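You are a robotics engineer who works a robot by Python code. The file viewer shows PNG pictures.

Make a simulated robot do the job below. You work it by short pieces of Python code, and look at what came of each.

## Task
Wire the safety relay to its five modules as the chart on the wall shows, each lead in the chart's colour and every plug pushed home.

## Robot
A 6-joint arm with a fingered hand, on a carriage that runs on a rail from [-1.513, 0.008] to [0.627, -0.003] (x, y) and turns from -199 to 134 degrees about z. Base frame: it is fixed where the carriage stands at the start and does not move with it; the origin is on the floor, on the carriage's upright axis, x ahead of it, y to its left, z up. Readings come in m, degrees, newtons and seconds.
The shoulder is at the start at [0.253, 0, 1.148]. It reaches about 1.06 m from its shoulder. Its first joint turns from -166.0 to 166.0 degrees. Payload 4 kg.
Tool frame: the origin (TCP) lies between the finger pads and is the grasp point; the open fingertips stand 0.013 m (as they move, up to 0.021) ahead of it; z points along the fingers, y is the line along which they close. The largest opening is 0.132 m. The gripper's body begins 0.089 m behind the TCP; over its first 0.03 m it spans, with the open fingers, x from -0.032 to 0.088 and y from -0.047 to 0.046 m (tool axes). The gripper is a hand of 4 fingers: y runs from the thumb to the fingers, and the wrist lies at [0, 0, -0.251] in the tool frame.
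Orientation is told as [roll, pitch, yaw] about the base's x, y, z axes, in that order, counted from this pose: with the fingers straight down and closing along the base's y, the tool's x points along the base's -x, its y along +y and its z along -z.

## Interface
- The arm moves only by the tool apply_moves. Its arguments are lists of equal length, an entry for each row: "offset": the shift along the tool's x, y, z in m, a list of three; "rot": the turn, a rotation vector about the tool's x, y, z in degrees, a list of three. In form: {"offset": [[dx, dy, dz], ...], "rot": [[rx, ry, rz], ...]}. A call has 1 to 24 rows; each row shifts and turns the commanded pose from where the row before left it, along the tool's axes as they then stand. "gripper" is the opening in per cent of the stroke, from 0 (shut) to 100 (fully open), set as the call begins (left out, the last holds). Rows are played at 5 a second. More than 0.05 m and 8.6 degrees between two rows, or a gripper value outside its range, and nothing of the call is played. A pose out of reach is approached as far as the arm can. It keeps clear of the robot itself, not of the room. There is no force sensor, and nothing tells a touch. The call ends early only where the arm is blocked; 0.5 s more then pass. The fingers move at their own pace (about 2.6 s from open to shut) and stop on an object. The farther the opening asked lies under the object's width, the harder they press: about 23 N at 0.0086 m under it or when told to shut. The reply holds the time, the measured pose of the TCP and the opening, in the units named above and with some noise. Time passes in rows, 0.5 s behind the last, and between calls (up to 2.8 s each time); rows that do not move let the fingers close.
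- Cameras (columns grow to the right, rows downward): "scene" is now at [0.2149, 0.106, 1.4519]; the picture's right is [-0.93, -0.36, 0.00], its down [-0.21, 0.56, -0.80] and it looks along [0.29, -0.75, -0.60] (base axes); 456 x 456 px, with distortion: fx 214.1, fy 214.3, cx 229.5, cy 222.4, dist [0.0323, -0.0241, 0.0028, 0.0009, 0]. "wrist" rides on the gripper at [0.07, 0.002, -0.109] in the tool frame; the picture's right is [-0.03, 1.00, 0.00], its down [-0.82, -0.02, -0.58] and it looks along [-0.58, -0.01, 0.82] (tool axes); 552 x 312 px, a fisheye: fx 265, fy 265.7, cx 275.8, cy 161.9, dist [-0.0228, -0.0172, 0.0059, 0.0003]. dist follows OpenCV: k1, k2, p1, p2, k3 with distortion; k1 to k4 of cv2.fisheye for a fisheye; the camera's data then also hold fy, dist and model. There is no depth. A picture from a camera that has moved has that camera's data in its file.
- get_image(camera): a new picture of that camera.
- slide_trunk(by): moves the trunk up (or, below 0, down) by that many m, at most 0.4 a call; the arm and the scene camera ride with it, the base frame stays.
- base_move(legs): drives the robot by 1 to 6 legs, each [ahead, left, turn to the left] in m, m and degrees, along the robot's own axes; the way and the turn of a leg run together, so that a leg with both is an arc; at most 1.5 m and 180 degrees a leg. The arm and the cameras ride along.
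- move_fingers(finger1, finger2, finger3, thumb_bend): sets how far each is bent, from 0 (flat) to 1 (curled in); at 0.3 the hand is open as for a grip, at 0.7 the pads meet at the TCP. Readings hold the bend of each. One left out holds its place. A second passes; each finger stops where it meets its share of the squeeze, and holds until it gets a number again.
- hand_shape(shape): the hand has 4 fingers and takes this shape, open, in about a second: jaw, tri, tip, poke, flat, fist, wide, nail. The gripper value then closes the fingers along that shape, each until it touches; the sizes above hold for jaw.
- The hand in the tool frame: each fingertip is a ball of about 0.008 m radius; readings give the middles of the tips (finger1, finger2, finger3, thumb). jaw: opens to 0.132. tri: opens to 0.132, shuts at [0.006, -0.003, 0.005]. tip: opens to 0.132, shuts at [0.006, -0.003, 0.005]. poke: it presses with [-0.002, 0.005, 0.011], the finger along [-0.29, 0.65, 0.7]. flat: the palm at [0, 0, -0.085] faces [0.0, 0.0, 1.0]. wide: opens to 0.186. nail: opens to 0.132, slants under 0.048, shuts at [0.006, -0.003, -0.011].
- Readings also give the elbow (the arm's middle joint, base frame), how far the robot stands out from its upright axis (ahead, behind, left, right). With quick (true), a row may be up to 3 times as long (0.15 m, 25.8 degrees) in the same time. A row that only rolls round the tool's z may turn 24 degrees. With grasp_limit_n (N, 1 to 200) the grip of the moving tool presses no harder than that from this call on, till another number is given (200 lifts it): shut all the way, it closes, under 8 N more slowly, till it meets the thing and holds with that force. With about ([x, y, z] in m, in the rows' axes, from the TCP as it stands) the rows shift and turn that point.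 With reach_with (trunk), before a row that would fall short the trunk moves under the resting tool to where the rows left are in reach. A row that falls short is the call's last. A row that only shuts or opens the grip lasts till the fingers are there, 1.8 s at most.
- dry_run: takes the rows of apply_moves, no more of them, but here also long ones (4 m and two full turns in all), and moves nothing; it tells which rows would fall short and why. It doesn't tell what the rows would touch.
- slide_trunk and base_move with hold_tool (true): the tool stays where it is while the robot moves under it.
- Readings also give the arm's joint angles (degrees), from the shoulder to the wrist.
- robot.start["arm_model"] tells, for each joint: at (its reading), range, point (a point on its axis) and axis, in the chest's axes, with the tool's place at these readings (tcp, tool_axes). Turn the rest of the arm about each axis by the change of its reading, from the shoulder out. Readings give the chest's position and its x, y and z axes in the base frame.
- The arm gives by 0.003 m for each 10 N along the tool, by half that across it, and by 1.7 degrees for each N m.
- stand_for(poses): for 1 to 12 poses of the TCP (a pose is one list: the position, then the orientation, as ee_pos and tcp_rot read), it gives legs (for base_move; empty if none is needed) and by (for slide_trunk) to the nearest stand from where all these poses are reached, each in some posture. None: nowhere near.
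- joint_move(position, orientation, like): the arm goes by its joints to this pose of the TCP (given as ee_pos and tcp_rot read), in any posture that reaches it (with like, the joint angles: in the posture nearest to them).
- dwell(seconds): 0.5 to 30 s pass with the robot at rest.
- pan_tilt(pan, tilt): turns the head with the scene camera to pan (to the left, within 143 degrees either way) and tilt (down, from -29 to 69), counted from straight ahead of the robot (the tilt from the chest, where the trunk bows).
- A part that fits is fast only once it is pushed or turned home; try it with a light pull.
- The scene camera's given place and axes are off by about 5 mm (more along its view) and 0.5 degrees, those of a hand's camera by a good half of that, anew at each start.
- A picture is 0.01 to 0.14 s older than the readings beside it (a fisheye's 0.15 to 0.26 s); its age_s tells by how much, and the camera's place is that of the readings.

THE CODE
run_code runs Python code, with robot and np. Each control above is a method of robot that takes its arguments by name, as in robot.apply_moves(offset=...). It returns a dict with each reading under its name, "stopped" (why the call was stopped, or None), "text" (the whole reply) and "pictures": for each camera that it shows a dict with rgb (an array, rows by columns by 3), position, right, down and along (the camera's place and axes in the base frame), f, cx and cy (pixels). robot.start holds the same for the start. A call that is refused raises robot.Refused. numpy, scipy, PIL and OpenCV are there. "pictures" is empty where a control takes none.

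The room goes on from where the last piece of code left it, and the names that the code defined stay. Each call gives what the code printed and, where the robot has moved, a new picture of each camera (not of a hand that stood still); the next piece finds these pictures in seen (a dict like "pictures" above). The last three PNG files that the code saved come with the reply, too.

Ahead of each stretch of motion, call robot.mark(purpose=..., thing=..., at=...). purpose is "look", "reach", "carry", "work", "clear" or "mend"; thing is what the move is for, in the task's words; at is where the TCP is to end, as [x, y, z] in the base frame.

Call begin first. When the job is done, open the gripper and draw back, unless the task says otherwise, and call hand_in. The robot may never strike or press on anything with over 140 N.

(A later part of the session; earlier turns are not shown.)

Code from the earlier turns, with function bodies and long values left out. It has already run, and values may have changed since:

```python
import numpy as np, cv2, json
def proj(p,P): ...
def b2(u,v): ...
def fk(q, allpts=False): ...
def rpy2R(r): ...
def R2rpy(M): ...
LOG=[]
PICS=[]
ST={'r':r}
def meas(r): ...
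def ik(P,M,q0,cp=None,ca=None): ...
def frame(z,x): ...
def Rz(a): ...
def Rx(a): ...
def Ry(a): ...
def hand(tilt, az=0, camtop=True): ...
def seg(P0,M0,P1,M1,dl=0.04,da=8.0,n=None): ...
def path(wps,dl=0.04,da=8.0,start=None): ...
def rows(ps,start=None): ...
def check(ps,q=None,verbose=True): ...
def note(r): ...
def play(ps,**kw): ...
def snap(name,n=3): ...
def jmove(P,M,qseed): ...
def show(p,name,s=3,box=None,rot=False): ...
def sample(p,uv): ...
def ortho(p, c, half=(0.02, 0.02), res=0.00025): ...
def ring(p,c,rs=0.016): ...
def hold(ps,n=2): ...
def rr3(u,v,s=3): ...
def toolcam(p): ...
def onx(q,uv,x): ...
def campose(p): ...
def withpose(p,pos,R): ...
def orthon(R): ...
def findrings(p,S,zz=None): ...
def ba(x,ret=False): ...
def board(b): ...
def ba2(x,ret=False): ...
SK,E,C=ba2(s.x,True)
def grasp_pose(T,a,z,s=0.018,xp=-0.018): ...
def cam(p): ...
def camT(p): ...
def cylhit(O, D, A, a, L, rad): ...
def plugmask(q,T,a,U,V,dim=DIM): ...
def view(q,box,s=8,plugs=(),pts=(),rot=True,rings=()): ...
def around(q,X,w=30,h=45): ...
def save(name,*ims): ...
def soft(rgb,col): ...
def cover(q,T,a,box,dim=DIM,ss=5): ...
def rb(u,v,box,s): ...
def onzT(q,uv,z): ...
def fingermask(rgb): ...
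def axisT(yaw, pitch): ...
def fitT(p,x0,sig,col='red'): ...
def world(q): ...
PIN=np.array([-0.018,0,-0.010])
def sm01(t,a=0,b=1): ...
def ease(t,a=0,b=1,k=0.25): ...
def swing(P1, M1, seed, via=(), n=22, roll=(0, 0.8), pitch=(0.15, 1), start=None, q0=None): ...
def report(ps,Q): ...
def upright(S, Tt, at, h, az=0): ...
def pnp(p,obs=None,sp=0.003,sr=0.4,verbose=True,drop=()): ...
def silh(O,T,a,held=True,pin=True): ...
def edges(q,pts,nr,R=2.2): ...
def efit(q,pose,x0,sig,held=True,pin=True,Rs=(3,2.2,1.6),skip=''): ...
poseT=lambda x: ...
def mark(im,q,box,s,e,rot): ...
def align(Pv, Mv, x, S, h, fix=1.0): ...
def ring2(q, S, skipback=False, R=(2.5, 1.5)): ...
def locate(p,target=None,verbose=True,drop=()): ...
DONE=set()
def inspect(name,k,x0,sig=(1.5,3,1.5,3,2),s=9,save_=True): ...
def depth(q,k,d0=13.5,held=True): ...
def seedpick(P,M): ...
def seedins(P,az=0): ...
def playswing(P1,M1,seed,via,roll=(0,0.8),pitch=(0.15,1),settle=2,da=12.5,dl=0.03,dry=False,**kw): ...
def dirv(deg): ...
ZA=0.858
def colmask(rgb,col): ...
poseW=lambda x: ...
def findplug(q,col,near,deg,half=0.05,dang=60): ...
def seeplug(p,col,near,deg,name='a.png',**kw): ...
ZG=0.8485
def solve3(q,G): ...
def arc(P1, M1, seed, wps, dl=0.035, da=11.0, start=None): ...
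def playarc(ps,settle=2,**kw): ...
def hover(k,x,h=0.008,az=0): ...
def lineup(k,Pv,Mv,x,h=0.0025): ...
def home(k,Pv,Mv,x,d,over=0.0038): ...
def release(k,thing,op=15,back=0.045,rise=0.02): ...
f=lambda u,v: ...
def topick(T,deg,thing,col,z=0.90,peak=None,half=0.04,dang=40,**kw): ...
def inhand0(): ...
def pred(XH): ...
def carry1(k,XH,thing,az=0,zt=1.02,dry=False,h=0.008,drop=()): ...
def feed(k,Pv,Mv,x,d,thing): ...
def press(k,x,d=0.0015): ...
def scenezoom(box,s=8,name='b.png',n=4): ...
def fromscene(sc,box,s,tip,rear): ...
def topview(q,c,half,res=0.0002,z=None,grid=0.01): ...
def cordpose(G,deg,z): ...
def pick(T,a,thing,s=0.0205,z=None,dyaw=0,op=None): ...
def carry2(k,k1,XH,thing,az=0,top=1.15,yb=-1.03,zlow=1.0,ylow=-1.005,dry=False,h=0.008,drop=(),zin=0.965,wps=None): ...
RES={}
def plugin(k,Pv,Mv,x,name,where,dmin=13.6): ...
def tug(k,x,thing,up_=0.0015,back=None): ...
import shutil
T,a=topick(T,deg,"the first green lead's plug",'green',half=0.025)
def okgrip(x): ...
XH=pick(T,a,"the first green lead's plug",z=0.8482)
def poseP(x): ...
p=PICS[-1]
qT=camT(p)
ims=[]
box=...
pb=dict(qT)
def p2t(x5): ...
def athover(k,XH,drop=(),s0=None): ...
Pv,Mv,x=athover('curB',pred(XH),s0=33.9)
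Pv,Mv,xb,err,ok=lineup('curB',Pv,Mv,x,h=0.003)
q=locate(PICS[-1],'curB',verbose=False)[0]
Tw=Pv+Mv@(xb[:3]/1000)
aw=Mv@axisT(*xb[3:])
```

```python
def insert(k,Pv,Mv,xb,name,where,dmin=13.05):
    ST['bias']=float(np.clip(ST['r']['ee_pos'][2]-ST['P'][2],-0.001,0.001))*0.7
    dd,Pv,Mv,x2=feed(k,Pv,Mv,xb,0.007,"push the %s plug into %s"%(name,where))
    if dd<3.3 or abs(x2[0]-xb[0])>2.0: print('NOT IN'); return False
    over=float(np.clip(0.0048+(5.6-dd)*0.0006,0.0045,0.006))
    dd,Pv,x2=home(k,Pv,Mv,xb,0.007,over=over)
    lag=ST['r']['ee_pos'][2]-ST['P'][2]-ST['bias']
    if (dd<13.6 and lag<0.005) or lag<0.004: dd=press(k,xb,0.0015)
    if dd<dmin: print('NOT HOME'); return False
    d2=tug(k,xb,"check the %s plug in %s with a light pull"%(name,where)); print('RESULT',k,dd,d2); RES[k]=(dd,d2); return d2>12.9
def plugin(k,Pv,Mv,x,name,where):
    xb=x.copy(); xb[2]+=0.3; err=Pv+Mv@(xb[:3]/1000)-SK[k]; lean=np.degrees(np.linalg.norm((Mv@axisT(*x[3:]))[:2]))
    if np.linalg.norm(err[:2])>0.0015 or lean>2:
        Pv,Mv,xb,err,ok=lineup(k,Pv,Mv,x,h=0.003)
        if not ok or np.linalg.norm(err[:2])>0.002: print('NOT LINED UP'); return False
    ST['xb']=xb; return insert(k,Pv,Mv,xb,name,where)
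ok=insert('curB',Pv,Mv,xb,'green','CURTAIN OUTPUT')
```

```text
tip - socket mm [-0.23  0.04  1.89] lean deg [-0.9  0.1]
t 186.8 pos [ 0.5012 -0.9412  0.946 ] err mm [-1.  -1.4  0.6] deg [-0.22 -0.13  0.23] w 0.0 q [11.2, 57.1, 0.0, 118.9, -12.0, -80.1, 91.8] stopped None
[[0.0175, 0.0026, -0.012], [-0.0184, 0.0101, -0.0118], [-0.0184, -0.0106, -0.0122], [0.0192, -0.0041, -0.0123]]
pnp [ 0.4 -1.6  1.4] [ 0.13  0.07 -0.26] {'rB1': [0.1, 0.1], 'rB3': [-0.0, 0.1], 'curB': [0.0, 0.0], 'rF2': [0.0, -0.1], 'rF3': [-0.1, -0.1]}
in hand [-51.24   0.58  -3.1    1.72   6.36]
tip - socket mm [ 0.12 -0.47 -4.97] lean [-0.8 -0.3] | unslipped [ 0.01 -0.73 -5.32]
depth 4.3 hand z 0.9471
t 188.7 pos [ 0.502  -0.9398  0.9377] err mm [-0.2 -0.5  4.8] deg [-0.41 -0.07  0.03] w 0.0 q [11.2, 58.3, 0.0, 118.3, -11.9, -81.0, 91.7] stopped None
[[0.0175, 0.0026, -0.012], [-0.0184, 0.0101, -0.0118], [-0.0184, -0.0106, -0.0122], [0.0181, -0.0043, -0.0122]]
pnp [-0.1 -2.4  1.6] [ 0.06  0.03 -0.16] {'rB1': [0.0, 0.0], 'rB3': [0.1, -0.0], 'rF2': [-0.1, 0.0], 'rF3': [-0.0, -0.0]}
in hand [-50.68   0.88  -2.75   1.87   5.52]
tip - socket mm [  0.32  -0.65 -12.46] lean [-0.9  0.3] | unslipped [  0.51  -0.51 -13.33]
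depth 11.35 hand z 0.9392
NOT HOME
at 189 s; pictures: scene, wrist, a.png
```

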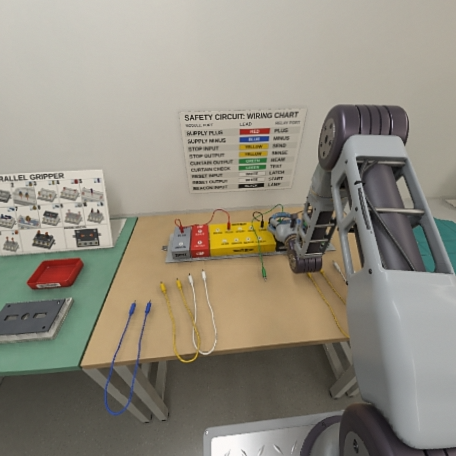

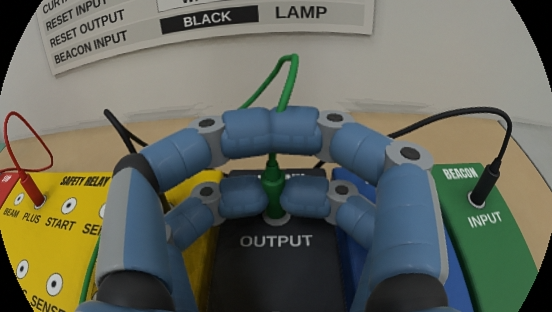

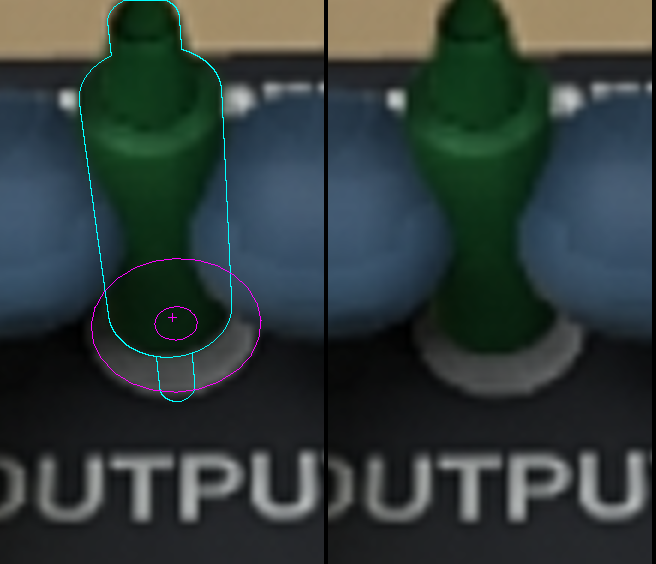

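```python
def press(k,x,d=0.0015,dxy=(0,0)):
    r=play(hold(path([(ST['P']+[dxy[0],dxy[1],-d],None,0.001)]),3)); print(r['fingertips'])
    q,Pv,Mv,x2=inspect('press_'+k,k,x,s=6); dd=depth(q,k); print('depth',dd,'hand z',Pv[2].round(4)); return dd
dd=press('curB',xb,0.002,(-0.0005,0.0005))
```

```text
t 190.0 pos [ 0.5022 -0.9404  0.936 ] err mm [ 0.5 -1.6  5.1] deg [-0.51 -0.06 -0.07] w 0.0 q [11.2, 58.6, 0.0, 118.2, -11.9, -81.2, 91.6] stopped None
[[0.0175, 0.0026, -0.012], [-0.0184, 0.0101, -0.0118], [-0.0184, -0.0106, -0.0122], [0.0181, -0.0043, -0.0122]]
pnp [-0.2 -1.6  1.1] [-0.01  0.03 -0.07] {'rB1': [-0.0, 0.1], 'rB3': [0.1, -0.1], 'rF2': [0.0, -0.1], 'rF3': [-0.0, 0.0]}
in hand [-50.73   0.96  -2.47   2.09   5.72]
tip - socket mm [  0.52  -0.93 -14.65] lean [-1.2 -0.1] | unslipped [  0.79  -0.53 -15.43]
depth 13.44 hand z 0.9371
at 190 s; pictures: scene, wrist, a.png
```

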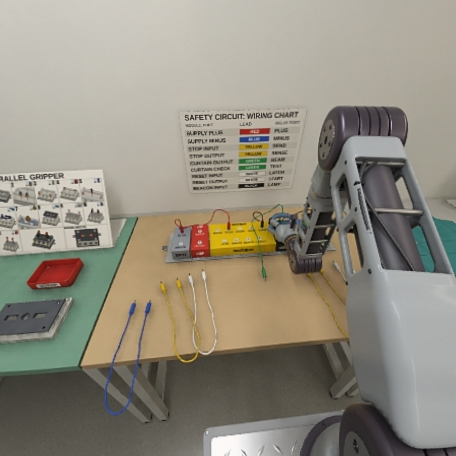

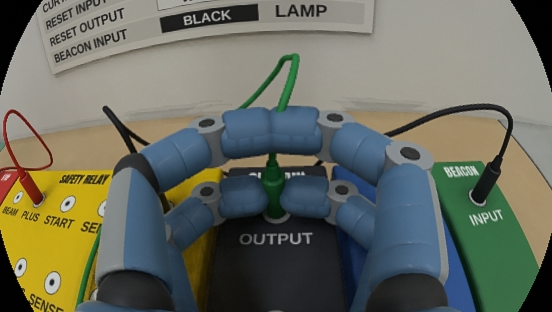

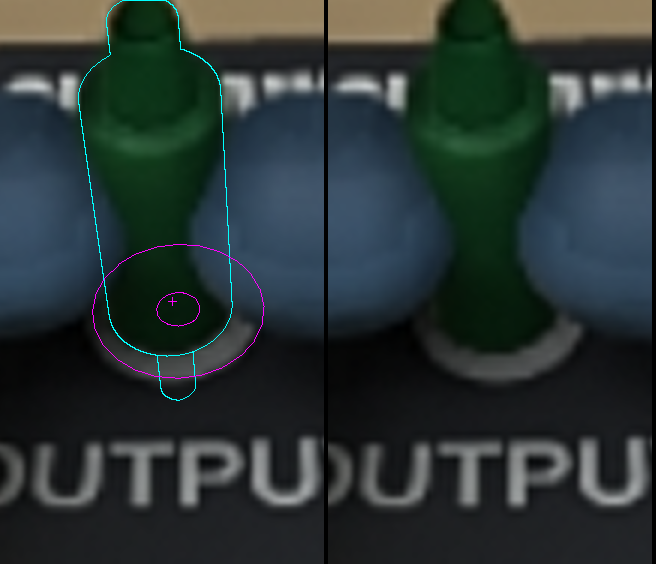

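```python
z0=ST['r']['ee_pos'][2]; dd=press('curB',xb,0.0015,(-0.0003,0.0)); print('moved',z0-ST['r']['ee_pos'][2])
if z0-ST['r']['ee_pos'][2]<0.001: tug('curB',xb,"check the green plug in CURTAIN OUTPUT with a light pull")
```

```text
t 191.1 pos [ 0.5025 -0.9395  0.934 ] err mm [ 1.1 -0.7  4.6] deg [-0.51 -0.06 -0.07] w 0.0 q [11.2, 58.9, 0.0, 118.1, -11.9, -81.4, 91.6] stopped None
[[0.0175, 0.0026, -0.012], [-0.0184, 0.0101, -0.0118], [-0.0179, -0.0102, -0.0117], [0.0181, -0.0043, -0.0122]]
pnp [-0.7 -2.5  1.4] [ 0.03  0.06 -0.03] {'rB1': [-0.0, 0.1], 'rB3': [0.1, -0.0], 'rF2': [-0.1, 0.0], 'rF3': [0.0, -0.0]}
in hand [-50.96   0.83  -2.1    1.57   5.88]
tip - socket mm [  0.4   -1.2  -16.66] lean [-0.7 -0.2] | unslipped [  0.53  -0.45 -17.19]
depth 15.07 hand z 0.9353
moved 0.0020000000000000018
at 191 s; pictures: scene, wrist, a.png
```

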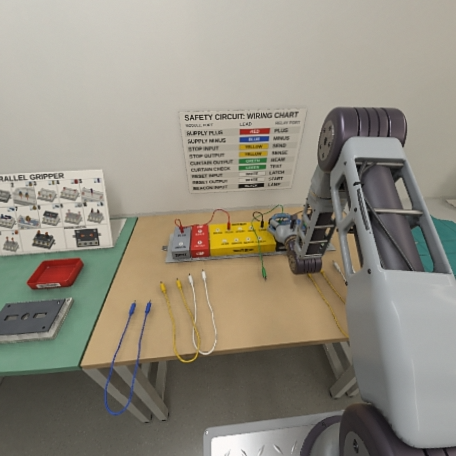

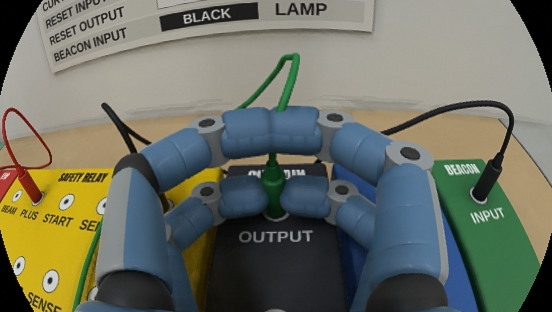

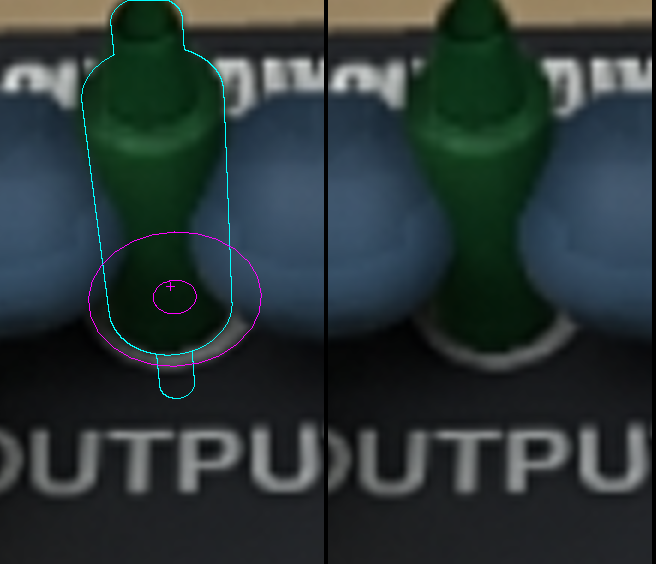

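```python
z0=ST['r']['ee_pos'][2]; dd=press('curB',xb,0.0012); print('moved',z0-ST['r']['ee_pos'][2])
```

```text
t 192.2 pos [ 0.5024 -0.9398  0.9338] err mm [ 1.  -1.   5.6] deg [-0.51 -0.08  0.03] w 0.0 q [11.2, 58.9, 0.0, 118.0, -11.9, -81.3, 91.6] stopped None
[[0.0175, 0.0026, -0.012], [-0.0184, 0.0101, -0.0118], [-0.0177, -0.0108, -0.0117], [0.0181, -0.0043, -0.0122]]
pnp [-0.6 -2.3  1.6] [ 0.05  0.07 -0.16] {'rB1': [0.1, 0.0], 'rB3': [0.1, -0.0], 'rF2': [-0.1, 0.1], 'rF3': [-0.0, -0.1]}
in hand [-50.83   0.84  -2.3    1.71   5.76]
tip - socket mm [  0.18  -1.12 -16.57] lean [-0.8 -0.1] | unslipped [  0.33  -0.54 -17.24]
depth 14.99 hand z 0.9353
moved 0.000200000000000089
at 192 s; pictures: scene, wrist, a.png
```

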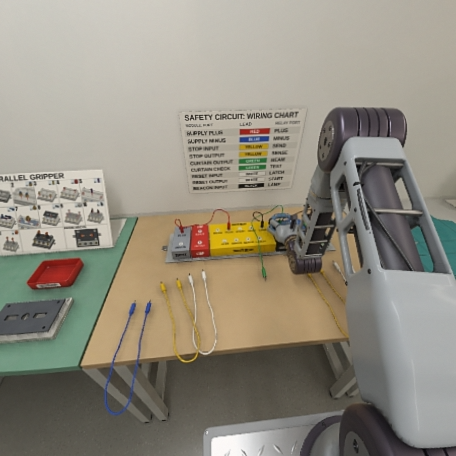

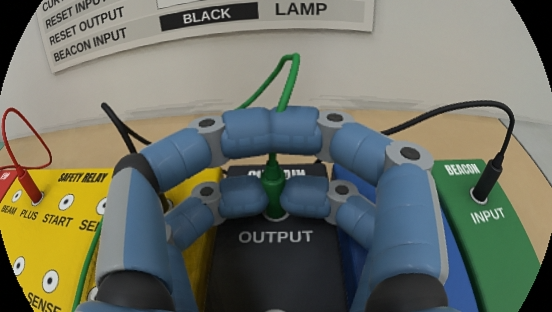

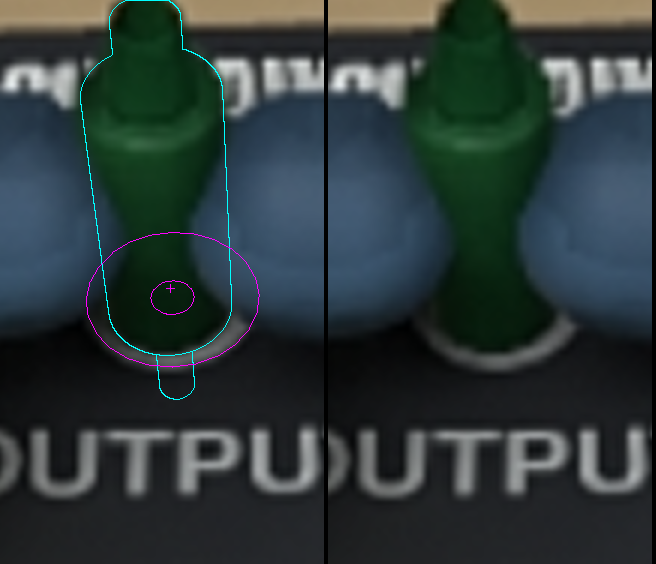

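```python
tug('curB',xb,"check the green plug in CURTAIN OUTPUT with a light pull")
robot.mark(purpose="clear",thing="the green plug in CURTAIN OUTPUT",at=(ST['P']+[0,0.045,0.02]).tolist())
r=play([(ST['P']-[0,0,0.0008],ST['M'])]*5,gripper=15,grasp_limit_n=200); print(r['fingertips'])
p=snap('open_curB'); q,Pv,Mv,obs=locate(p,'curB'); print('depth',depth(q,'curB',held=False))
save('a.png',view(q,(235,90,315,235),5,[(SK['curB']-[0,0,0.014],np.array([0,0,-1.]))],rot=False),view(q,(235,90,315,235),5,rot=False))
```

```text
t 193.0 pos [ 0.5024 -0.9395  0.9341] err mm [ 1.  -0.7 -0.1] deg [-0.02 -0.14  0.03] w 0.0 q [11.2, 58.6, 0.0, 118.2, -11.9, -81.0, 91.7] stopped None
t 194.4 pos [ 0.5027 -0.939   0.9352] err mm [ 1.3 -0.2 -0.8] deg [-0.1  -0.06  0.14] w 0.0 q [11.2, 58.5, 0.0, 118.5, -12.0, -81.0, 91.6] stopped None
[[0.0177, 0.0042, -0.011], [-0.0179, 0.0119, -0.0108], [-0.0177, -0.0114, -0.0107], [0.0175, -0.0056, -0.0112]]
pnp [-0.8 -1.5  1.4] [ 0.07  0.08 -0.2 ] {'rB1': [0.0, 0.0], 'rB3': [0.1, -0.0], 'rF2': [-0.1, 0.0], 'rF3': [-0.0, -0.0]}
after pull: depth 14.53 hand z 0.9364
t 196.2 pos [ 0.5027 -0.939   0.9352] err mm [ 1.3 -0.2  0. ] deg [-0.11 -0.09  0.13] w 0.02 q [11.2, 58.5, 0.0, 118.5, -12.0, -81.1, 91.6] stopped None
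[[0.0173, 0.0179, -0.0104], [-0.0184, 0.0184, -0.0108], [-0.0183, -0.0171, -0.0105], [0.0176, -0.0178, -0.0105]]
pnp [-1.  -1.6  1.6] [ 0.09  0.1  -0.19] {'rB1': [0.0, 0.1], 'rB3': [0.1, -0.0], 'curB': [0.0, 0.0], 'rF2': [-0.1, 0.0], 'rF3': [-0.0, -0.1]}
depth 14.29
at 196 s; pictures: scene, wrist, b.png, a.png
```

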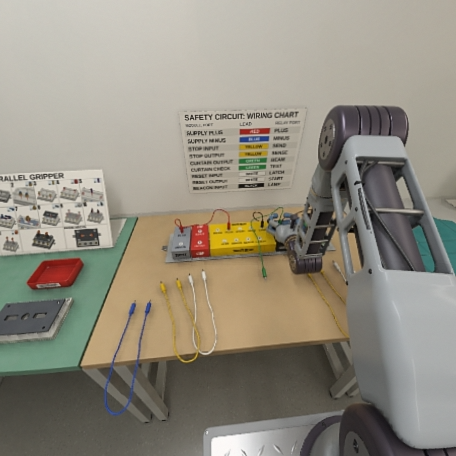

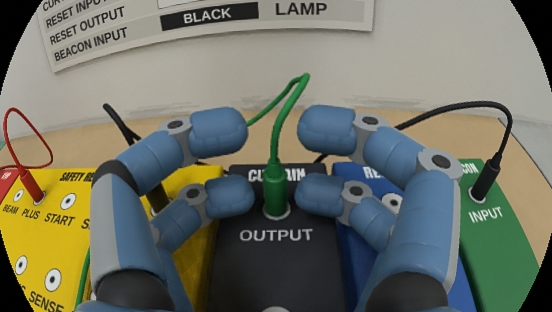

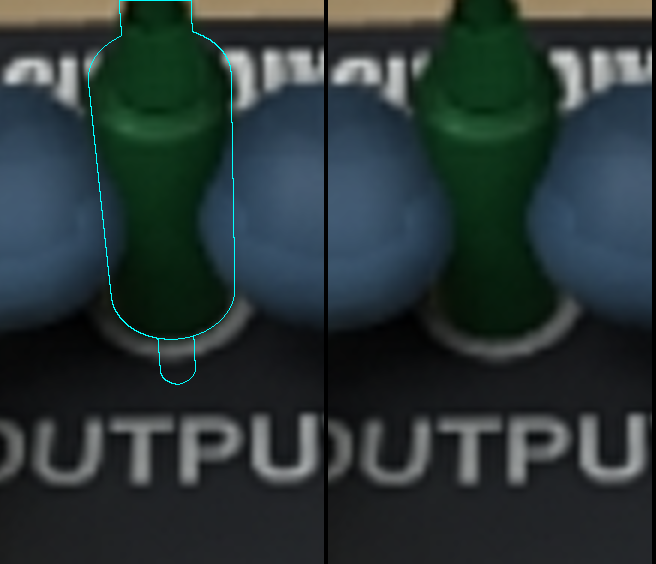

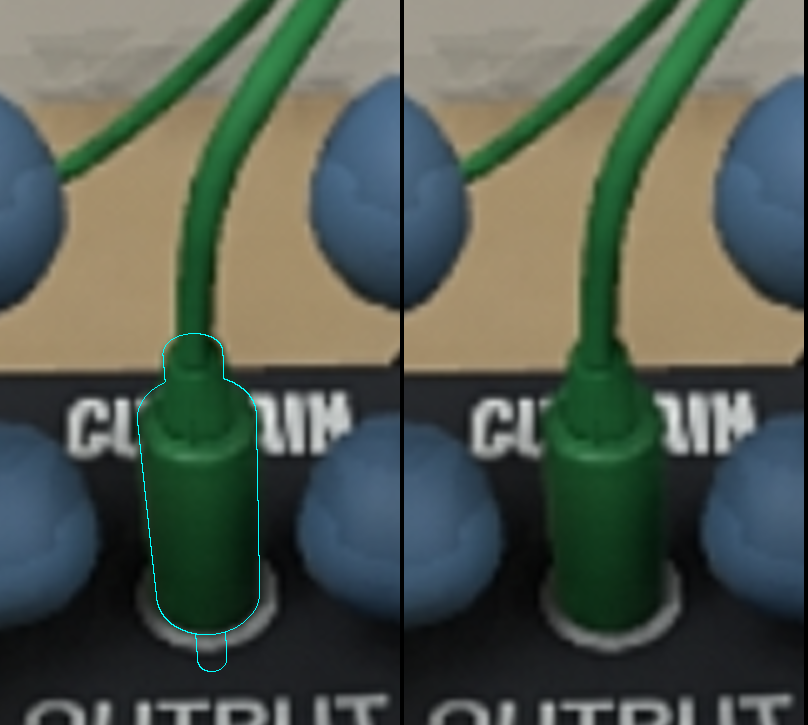

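```python
P0=ST['P'].copy(); M0=ST['M']
r=play(hold(path([(P0+[0,0.02,0.002],None,0.007),(P0+[0,0.045,0.022],None,0.012)]),3))
p=snap('after_curB',6); q,Pv,Mv,obs=locate(p,'curB'); print('depth',depth(q,'curB',held=False)); DONE.add('curB')
def front(q,S,half=0.014,res=0.0001,z0=-0.008,z1=0.048):
    # picture projected on the upright plane through the socket, square to the view
    v=q['position']-S; v[2]=0; v/=np.linalg.norm(v); e=np.cross([0,0,1],v)
    a_=np.arange(-half,half,res); z=np.arange(z1,z0,-res); A,Z=np.meshgrid(a_,z)
    uv=proj(q,S+A.ravel()[:,None]*e+Z.ravel()[:,None]*[0,0,1]).astype(np.float32)
    im=cv2.remap(q['rgb'],uv[:,0].reshape(A.shape),uv[:,1].reshape(A.shape),cv2.INTER_CUBIC); im=np.clip((im/255.)**0.7*255*1.1,0,255).astype(np.uint8)
    for zz in np.arange(-0.005,z1,0.005): cv2.line(im,(0,int((z1-zz)/res)),(25,int((z1-zz)/res)),(255,0,255),1); cv2.putText(im,'%d'%round(zz*1000),(27,int((z1-zz)/res)+4),0,0.4,(255,0,255),1)
    return im,np.degrees(np.arcsin((q['position']-S)[2]/np.linalg.norm(q['position']-S)))
AFT={}
def seat(k):
    global DONE
    p=[p for p in PICS if p['name']=='after_'+k][-1]; D=DONE; DONE=p.get('done',set())-{k}; q=locate(p,k,verbose=False)[0]; DONE=D
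    pose=lambda x:(SK[k]+np.array([x[1]/1000,0,-x[0]/1000]),np.array([x[2]/57.3,0,-1.]))
    xf,_=efit(q,pose,[14,0,0],[5,1,2],False,pin=False,skip='re'); xt,_=efit(q,pose,[14,xf[1],xf[2]],[5,1,2],False,pin=False,skip='f')
    im,el=front(q,SK[k]); print(k,'by foot',xf.round(2),'by shoulder',xt.round(2),'elev',round(el,1)); return im
order=['supB','rB2','beaB','rB5','curB']
for i,k in enumerate(order): [p for p in PICS if p['name']=='after_'+k][-1]['done']=set(order[:i])
save('a.png',*[seat(k) for k in order])
```

```text
t 198.1 pos [ 0.5002 -0.8943  0.9575] err mm [-1.2 -0.5  0.3] deg [-0.11 -0.09  0.03] w 0.02 q [12.7, 54.7, 0.0, 126.8, -13.3, -85.5, 90.6] stopped None
pnp [ 0.1 -1.8  0.7] [ 0.06  0.12 -0.14] {'rB1': [0.0, 0.1], 'curB': [0.2, 0.1], 'resB': [-0.0, -0.1], 'rF1': [-0.0, 0.0], 'rF2': [-0.0, -0.1], 'curF': [-0.1, -0.0]}
depth 13.84
supB by foot [13.43  0.14  0.37] by shoulder [13.9   0.12  0.31] elev 41.0
rB2 by foot [13.39  0.26  0.82] by shoulder [13.97  0.32  0.87] elev 41.8
beaB by foot [13.38  0.22  0.59] by shoulder [13.68  0.24  0.61] elev 42.1
rB5 by foot [13.48  0.17 -0.23] by shoulder [13.88  0.22 -0.16] elev 42.5
curB by foot [13.85  0.17  0.56] by shoulder [14.29  0.16  0.58] elev 45.1
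at 198 s; pictures: scene, wrist, a.png
```

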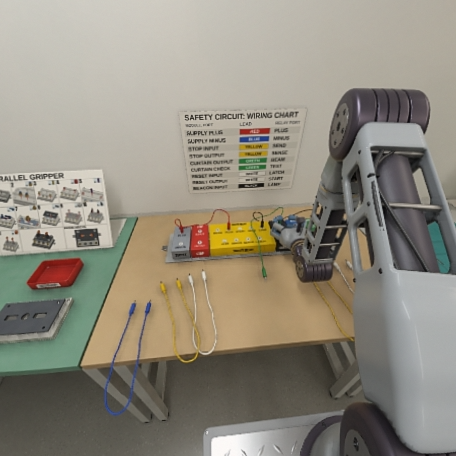

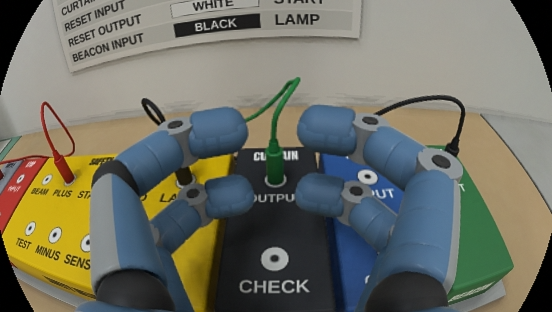

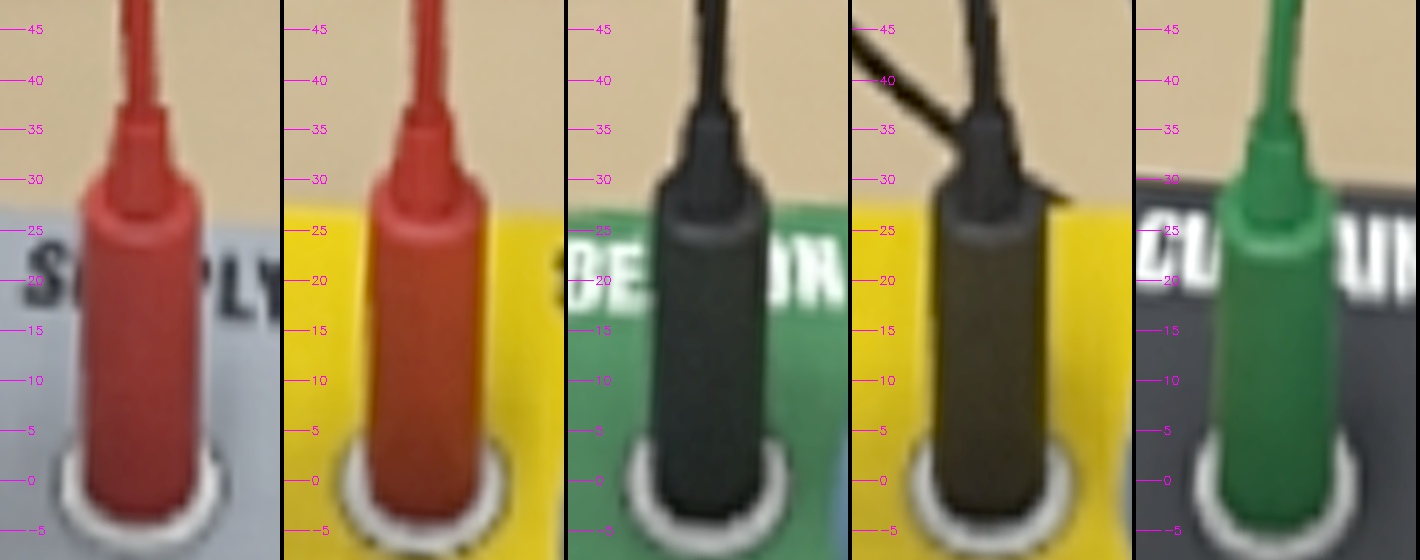

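```python
sc=scenezoom((235,200,295,290),7,'b.png')
T,deg=fromscene(sc,(0,0),1,(265.3,280),(263.3,269))
def topick(T,deg,thing,col,z=0.90,peak=None,half=0.04,dang=40,dry=False):
    P1,M1=grasp_pose(np.array([T[0],T[1],ZA]),dirv(deg),z,0.0205)
    G0=ST['P']+ST['M']@PIN; G1=P1+M1@PIN; zt=max(G0[2]+0.03,0.985) if peak is None else peak
    Ga=G0+(G1-G0)*0.25; Ga[1]=max(Ga[1],G0[1]+0.04); Ga[2]=zt; Gb=G0+(G1-G0)*0.85; Gb[2]=(zt+G1[2])/2+0.01
    ps,Q=arc(P1,M1,seedpick(P1,M1),[(Ga,60,0.12),(Gb,15,0.65)],dl=0.04,da=13)
    if dry: report(ps,Q); return
    robot.mark(purpose="reach",thing=thing,at=[P1[0],P1[1],ZG])
    r=playarc(ps,settle=3); p=snap('pre_'+col)
    return seeplug(p,col,np.array(T[:2])-dirv(deg)[:2]*0.028,deg,half=half,dang=dang)
T,a=topick(T,deg,"the first green lead's second plug",'green',half=0.025,z=0.905)
```

```text
[ 0.607  -0.7116  0.858 ] 85.50634728117772 0.04692832939346243
t 200.8 pos [ 0.6034 -0.7647  0.9066] err mm [ 0.5 -0.8  1.6] deg [-0.11 -0.09  0.19] w 0.02 q [-1.8, 36.8, 0.0, 113.3, 0.2, 30.0, 95.4] stopped None
green plug [ 604.6 -708.9   91.9] score 324 in tool [-55.8   3.1  48.5]
at 201 s; pictures: scene, wrist, b.png, a.png
```

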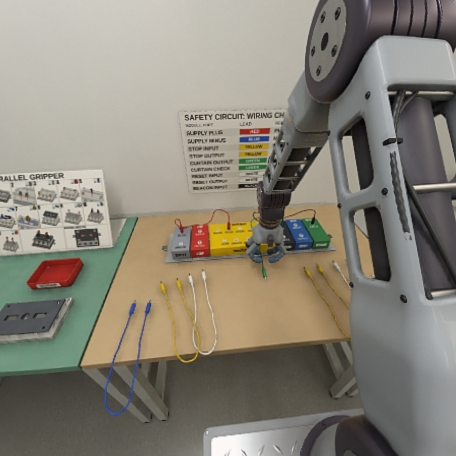

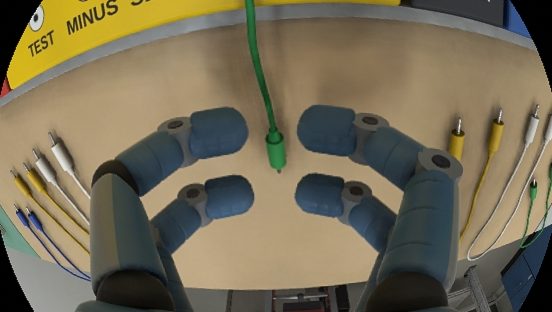

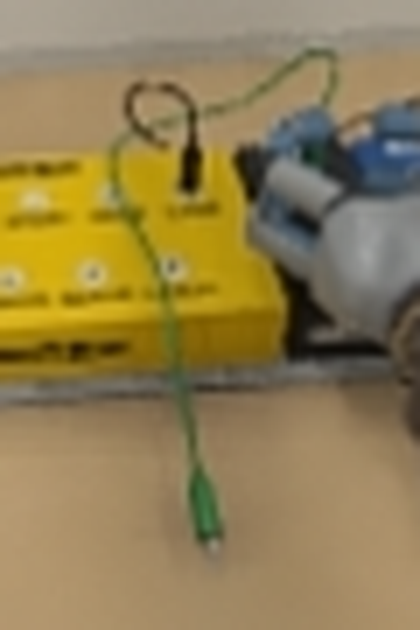

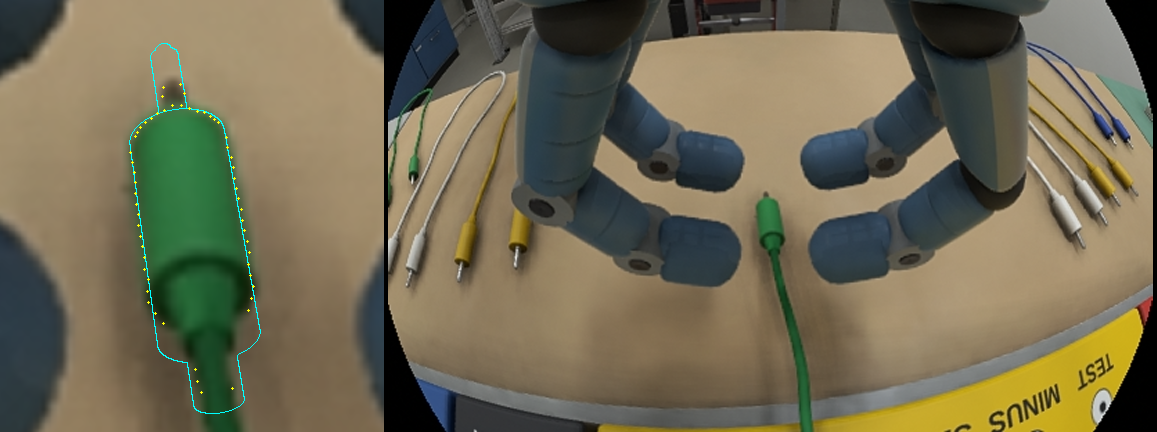

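```python
def poseS(x):  # front of the body at x,y on the bench; yaw; slope (nose down)
    p_=np.radians(x[3]); a_=dirv(x[2])*np.cos(p_)-np.array([0,0,np.sin(p_)])
    zf=max(ZA-0.0058+0.0058*np.cos(p_),ZA-0.0058+0.0013+0.0135*np.sin(p_))
    return np.array([x[0]/1000,x[1]/1000,zf])+a_*0.014,a_
def seeslope(p,T,a,name='a.png',starts=(5,12,20)):
    q=cam(p); F=T-a*0.014; best=None
    for p0 in starts:
        x,e=efit(q,poseS,[F[0]*1000,F[1]*1000,np.degrees(np.arctan2(a[1],a[0])),p0],[4,4,6,12],held=False)
        pts,nr,tag=silh(q['position'],*poseS(x),False); E_,n_,w_=edges(q,pts,nr,1.6); sc_=(w_*np.exp(-(((proj(q,pts)-E_)*n_).sum(1)/0.5)**2)).sum(); print(x.round(1),round(sc_,1))
        if best is None or sc_>best[0]: best=(sc_,x,e)
    sc_,x,e=best; T,a=poseS(x); box=around(q,T-a*0.025,25,32); save(name,mark(view(q,box,7,[(T,a)]),q,box,7,e,True)); return T,a
T,a=seeslope(PICS[-1],T,a); print(T,a)
```

```text
[ 605.2 -724.2   89.6   20.2] 57.2
[ 605.2 -724.3   89.6   20.3] 57.1
[ 605.2 -724.3   89.6   20.5] 57.0
[ 0.6053 -0.7111  0.8533] [ 0.0069  0.9385 -0.3451]
at 201 s; pictures: a.png
```

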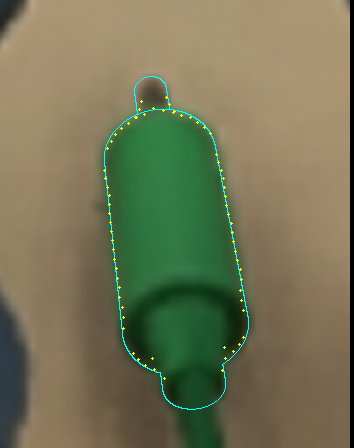

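```python
def pickslope(T,a,thing,s=0.0205,zt=-0.0100):
    p=PICS[-1]; zdir=np.array([0,0,-1.]); zdir-=a*(a@zdir); M=frame(zdir,-a); G=T-a*(0.014+s)
    P=G-M@np.array([-0.018,0.0005,zt]); P+=(ST['P']-p['P'])*0.5
    low=(P+M@np.array([-0.018,0,-0.011]))[2]-0.008; P[2]+=max(0,0.8512-low); print('lowest',low)
    robot.mark(purpose="reach",thing=thing,at=P.tolist())
    r=play(hold(path([(P-M[:,2]*0.018,M,0.012),(P-M[:,2]*0.004,M,0.006),(P,M,0.002)]),2)); print(r['fingertips'])
    r=play([(P,M)]*3,gripper=0,grasp_limit_n=8)
    if r['grip_width']>0.0035 or r['fingertips'][1][1]-r['fingertips'][2][1]>0.0255: r=play([(P,M)]*3)
    print(r['fingertips']); return inhand1(s,zt)
def inhand1(s=0.0205,zt=None):
    p=snap('shut'); t=p['tips']*1000; z0=(t[1,2]+t[2,2])/2+2.6 if zt is None else zt*1000; qT=camT(p); best=None
    for p0 in (0,5,-5):
        x5,e=efit(qT,poseP,[14+s*1000,(t[1,1]+t[2,1])/2,z0,0,p0],[2.5,3,1.2 if zt is None else 2.5,4,8],Rs=(4,3,2.2,1.6))
        pts,nr,tag=silh(qT['position'],*poseP(x5)); E_,n_,w_=edges(qT,pts,nr,1.6); sc_=(w_*np.exp(-(((proj(qT,pts)-E_)*n_).sum(1)/0.5)**2)).sum()
        if best is None or sc_>best[0]+1: best=(sc_,x5,e)
    sc_,x5,e=best; x=p2t(x5); print('in hand',x.round(2),'at pinch',x5[:3].round(2),'score',round(sc_,1))
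    box=around(qT,[-0.018,0,-0.009],30,48); save('a.png',mark(view(qT,box,5,[poseT(x)],rot=False),qT,box,5,e,False)); return x
XH=pickslope(T,a,"the first green lead's second plug")
```

```text
lowest 0.8573711637582931
t 201.9 pos [ 0.6054 -0.7583  0.8835] err mm [ 0.3  5.1 22.2] deg [ 3.28 -0.52 -0.72] w 0.02 q [-2.2, 35.4, 0.0, 127.1, -21.0, 0.8, 113.8] stopped None
[[0.0173, 0.0179, -0.0104], [-0.0184, 0.0184, -0.0108], [-0.0183, -0.0171, -0.0105], [0.0176, -0.0178, -0.0105]]
t 203.8 pos [ 0.6053 -0.7582  0.8835] err mm [ 0.2  5.2 22.2] deg [ 3.28 -0.52 -0.72] w 0.0001 q [-2.2, 35.4, 0.0, 127.1, -20.9, 0.8, 113.7] stopped None
[[0.0183, 0.0048, -0.011], [-0.0179, 0.0049, -0.0101], [-0.018, -0.0054, -0.0098], [0.0173, -0.0062, -0.0103]]
in hand [-52.42   0.67 -10.31  -0.37  -0.5 ] at pinch [ 34.42   0.89 -10.01] score 2.1
at 204 s; pictures: scene, wrist, a.png
```

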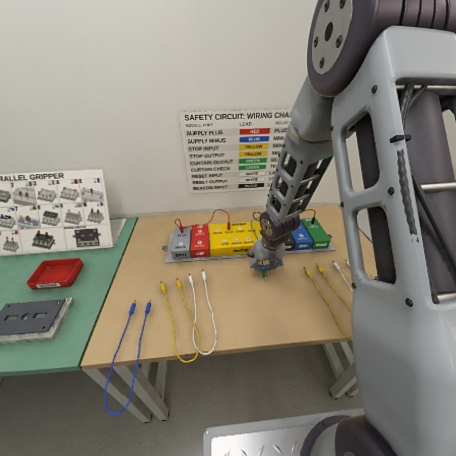

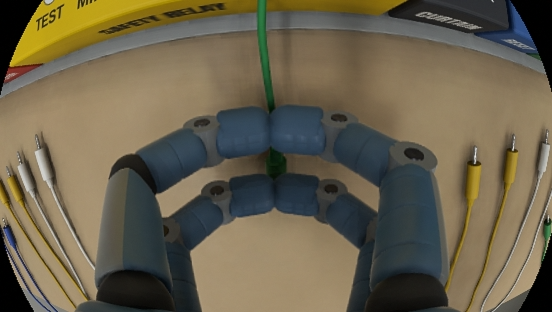

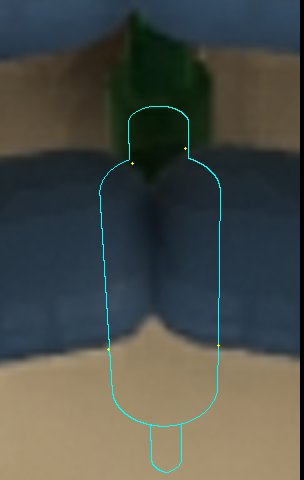

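```python
print(LOG[-2]); print(LOG[-1][:300])
Pg,Mg=ST['P'].copy(),ST['M'].copy()
for sd in ([-2,35,0,127,0,-5,90],[-2,35,0,127,-90,5,170],[-2,35,0,127,90,-5,0]): print(ik(Pg,Mg,sd))
d=robot.dry_run(offset=[[0,0,0]],rot=[[0,0,0]]); print(d['text'])
Pm,Mm=meas(ST['r']); print((Pm[:,None]+Mm@np.array(ST['r']['fingertips']).T).T)
```

```text
time: 201.9
ee_pos: [0.6054, -0.7583, 0.8835]
tcp_rot: [-0.5, 16.9, 88.7]
grip_width: 0.02
shape: nail
bend: [0.7, 0.7, 0.7, 0.54]
fingertips: [[0.0173, 0.0179, -0.0104], [-0.0184, 0.0184, -0.0108], [-0.0183, -0.0171, -0.0105], [0.0176, -0.0178, -0.0105]]
joint angles: [-2.2, 35.4, 0.0, 127.1, -21.0, 0.8, 113.8]
elbow: [0.597, -0.5337, 1.4712]
out of reach, approached as far as the arm can: row 3 (row 3: the arm can't take that pose from this posture; short by 0.005 m and 4.0 degrees)
joints allow a turn about the tool's z of: [110.0, -360.0]
trunk travel left (down, up): [-0.463, 0.165]
robot x, y, heading: [0.5897, -0.0037, -90.2]
stands out: [0.809, 0.3, 0.264, 2.337]
chest position: [0.5907, -0.2549, 1.1468]
chest axes: [[-0.0086, -1.0, -0.0001], [1.0, -0.0086, 0.0], [0.0, -0.0001, 1.0]]
head pan, tilt: [-5.1, 38.0]
time: 203.8
ee_pos: [0.6053, -0.7582, 0.8835]
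tcp_rot: [-0.5, 16.9, 88.7]
grip_width: 0.0001
shape: nail
bend: [0.76, 0.75, 0.75, 0.86]
fingertips: [[0.0183, 0.0048, -0.011], [-0.0179, 0.0049, -0.0101], [-0.018, -0.0054, -0.0098], [0.0173, -0.0062, -0.0103]]
joint angles: [-2.2, 35.4, 0.0, 127.1, -2
(array([ -2.5502,  38.5364,   0.    , 127.974 ,   7.3067,  -6.7362,  85.0577]), np.float64(7.721293373659573e-15))
(array([ -2.2457,  38.3648,   0.    , 125.043 , -79.9499,   0.2897, 172.    ]), np.float64(0.06773818071803389))
(array([ -2.5502,  38.5364,   0.    , 127.974 ,   7.3067,  -6.7362,  85.0577]), np.float64(4.409655782079758e-12))
every row is in reach
fingertips at the last pose, as now bent (base frame): [[0.599, -0.772, 0.899], [0.6, -0.738, 0.888], [0.611, -0.739, 0.888], [0.61, -0.773, 0.899]]
[[ 0.6001 -0.7724  0.8993]
 [ 0.6008 -0.738   0.8879]
 [ 0.6111 -0.7382  0.8877]
 [ 0.6111 -0.7719  0.8984]]
at 204 s; pictures: scene, wrist
```

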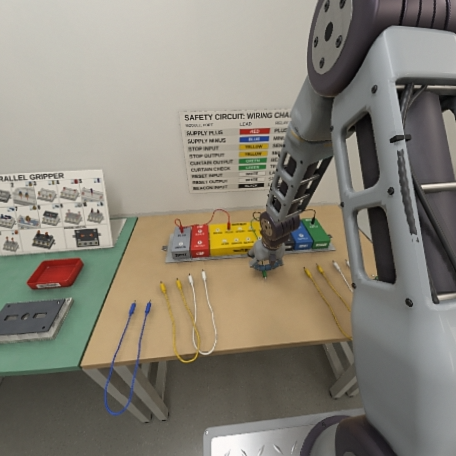

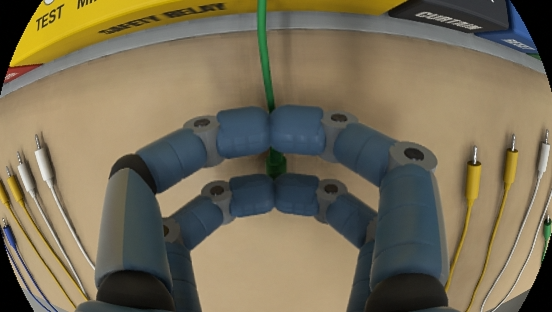

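```python
class Short(Exception): pass
def play(ps,**kw):
    for i in range(0,len(ps),24):
        ch=ps[i:i+24]; o,ro=rows(ch)
        if np.linalg.norm(ro,axis=1).sum()>3:
            d=robot.dry_run(offset=o,rot=ro)
            if 'every row is in reach' not in d['text']: raise Short('dry run: '+d['text'])
        r=robot.apply_moves(offset=o,rot=ro,**kw); kw.pop('gripper',None)
        ST['P'],ST['M']=ch[-1]; LOG.append(r['text']); note(r)
        if r['stopped'] or 'out of reach' in r['text'] or 'short' in r['text']:
            ST['P'],ST['M']=meas(r); raise Short(r['text'])
    return r
ST['P'],ST['M']=meas(ST['r'])
qa=np.array(ST['r']['joint angles']); qa,_=ik(ST['P'],ST['M'],qa); qb,_=ik(Pg,Mg,[-2,35,0,127,0,-5,90]); print(qa,qb)
G0=ST['P']+ST['M']@PIN; G1=Pg+Mg@PIN; ps=[]
for g,w6,w5 in ((0,0.15,0),(0.02,0.35,0.05),(0.1,0.55,0.25),(0.3,0.72,0.5),(0.55,0.85,0.75),(0.78,0.94,0.92),(0.92,0.98,0.98),(1,1,1)):
    q=qa.copy(); q[5]+=(qb[5]-qa[5])*w6; q[4]+=(qb[4]-qa[4])*w5; q[6]+=(qb[6]-qa[6])*w5; q,e=solve3(q,G0+(G1-G0)*g); ps.append(world(q))
ps[-1]=(Pg,Mg)
robot.mark(purpose="mend",thing="the first green lead's second plug",at=Pg.tolist())
r=play(hold(ps,3),gripper=15,grasp_limit_n=200); print(r['fingertips'])
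inhand1(0.0205,-0.010)
```

```text
[ -2.3767  35.2711   0.     126.9486 -25.8879   0.9739 118.921 ] [ -2.5502  38.5364   0.     127.974    7.3067  -6.7362  85.0577]
t 206.1 pos [ 0.6048 -0.7634  0.861 ] err mm [-0.3  0.  -0.3] deg [ 0.08 -0.28 -0.08] w 0.0184 q [-2.3, 38.7, 0.0, 128.0, 4.2, -6.7, 88.1] stopped None
[[0.018, 0.0183, -0.0104], [-0.0177, 0.0182, -0.0118], [-0.0179, -0.0182, -0.0108], [0.0182, -0.0181, -0.0109]]
in hand [-53.     0.61 -10.85   0.6    0.33] at pinch [ 35.     0.24 -11.05] score 41.0
at 206 s; pictures: scene, wrist, a.png
```

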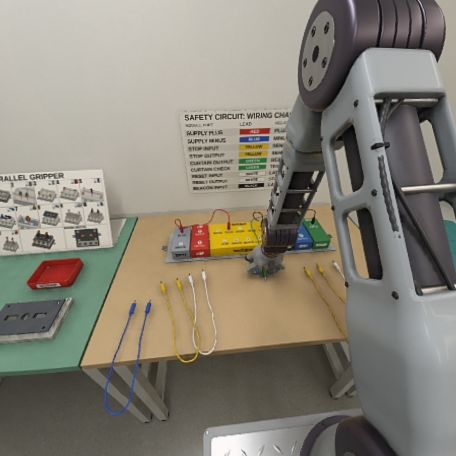

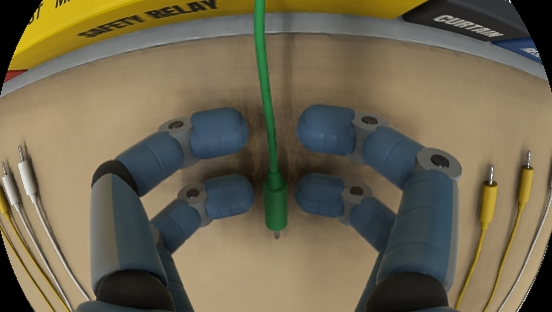

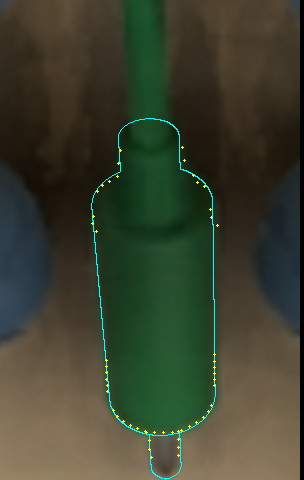

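```python
def shut():
    P,M=ST['P'],ST['M']; r=play([(P,M)]*3,gripper=0,grasp_limit_n=8)
    if r['grip_width']>0.0035 or r['fingertips'][1][1]-r['fingertips'][2][1]>0.0255: r=play([(P,M)]*3)
    print(r['fingertips'])
robot.mark(purpose="reach",thing="the first green lead's second plug",at=Pg.tolist())
shut(); XH=inhand1(0.021,-0.011); shutil.copy('a.png','c.png')
G0=ST['P']+ST['M']@PIN
if okgrip(XH):
    Pv,Mv,x=carry2('rB1','curB',XH,"the green lead's second plug, to the relay's BEAM",az=-12,wps=[(G0+[0,0.003,0.035],20,0),([0.63,-0.81,1.07],22,0.3),([0.70,-0.93,1.18],30,0.7),([0.75,-1.04,1.11],48,1),([0.757,-1.01,1.04],70,1),([0.753,-0.94,0.995],88,1)])
```

```text
t 207.8 pos [ 0.6048 -0.7633  0.8609] err mm [-0.3  0.1 -0.4] deg [ 0.08 -0.28 -0.08] w 0.0018 q [-2.3, 38.7, 0.0, 128.0, 4.2, -6.7, 88.1] stopped None
[[0.0183, 0.0048, -0.0093], [-0.0189, 0.0118, -0.0106], [-0.0179, -0.0126, -0.0111], [0.018, -0.0086, -0.0111]]
in hand [-52.16   1.28 -12.88   2.46  -2.57] at pinch [ 34.23  -0.19 -11.35] score 41.3
rows 22 farthest from first plug 0.320
t 211.0 pos [ 0.7222 -0.9998  1.1681] err mm [-1.3 -1.4  0.6] deg [0.04 0.1  0.12] w 0.0003 q [-8.2, 31.0, 0.0, 83.5, 13.6, 31.0, 85.2] stopped None
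t 213.5 pos [ 0.7474 -0.943   0.9629] err mm [-1.2  0.7  0.8] deg [ 0.   -0.32  0.31] w 0.0002 q [-25.8, 61.2, 0.0, 110.0, 37.2, -85.5, 86.2] stopped None
[[0.0187, 0.0037, -0.0112], [-0.0184, 0.0096, -0.0129], [-0.0176, -0.011, -0.0126], [0.0193, -0.0062, -0.011]]
pnp [-0.2 -1.9  0.8] [-0.12  0.01 -0.11] {'rB1': [0.0, -0.0], 'rB4': [-0.0, -0.0], 'rF3': [-0.1, 0.0], 'rF4': [0.1, -0.0]}
in hand [-52.26  -0.   -11.33   0.42  -0.12] at pinch [ 34.27  -0.25 -11.26] score 36.5
tip - socket mm [-1.08 -0.97  9.76] lean [ 0.5 -2.7]
at 214 s; pictures: scene, wrist, c.png, a.png
```

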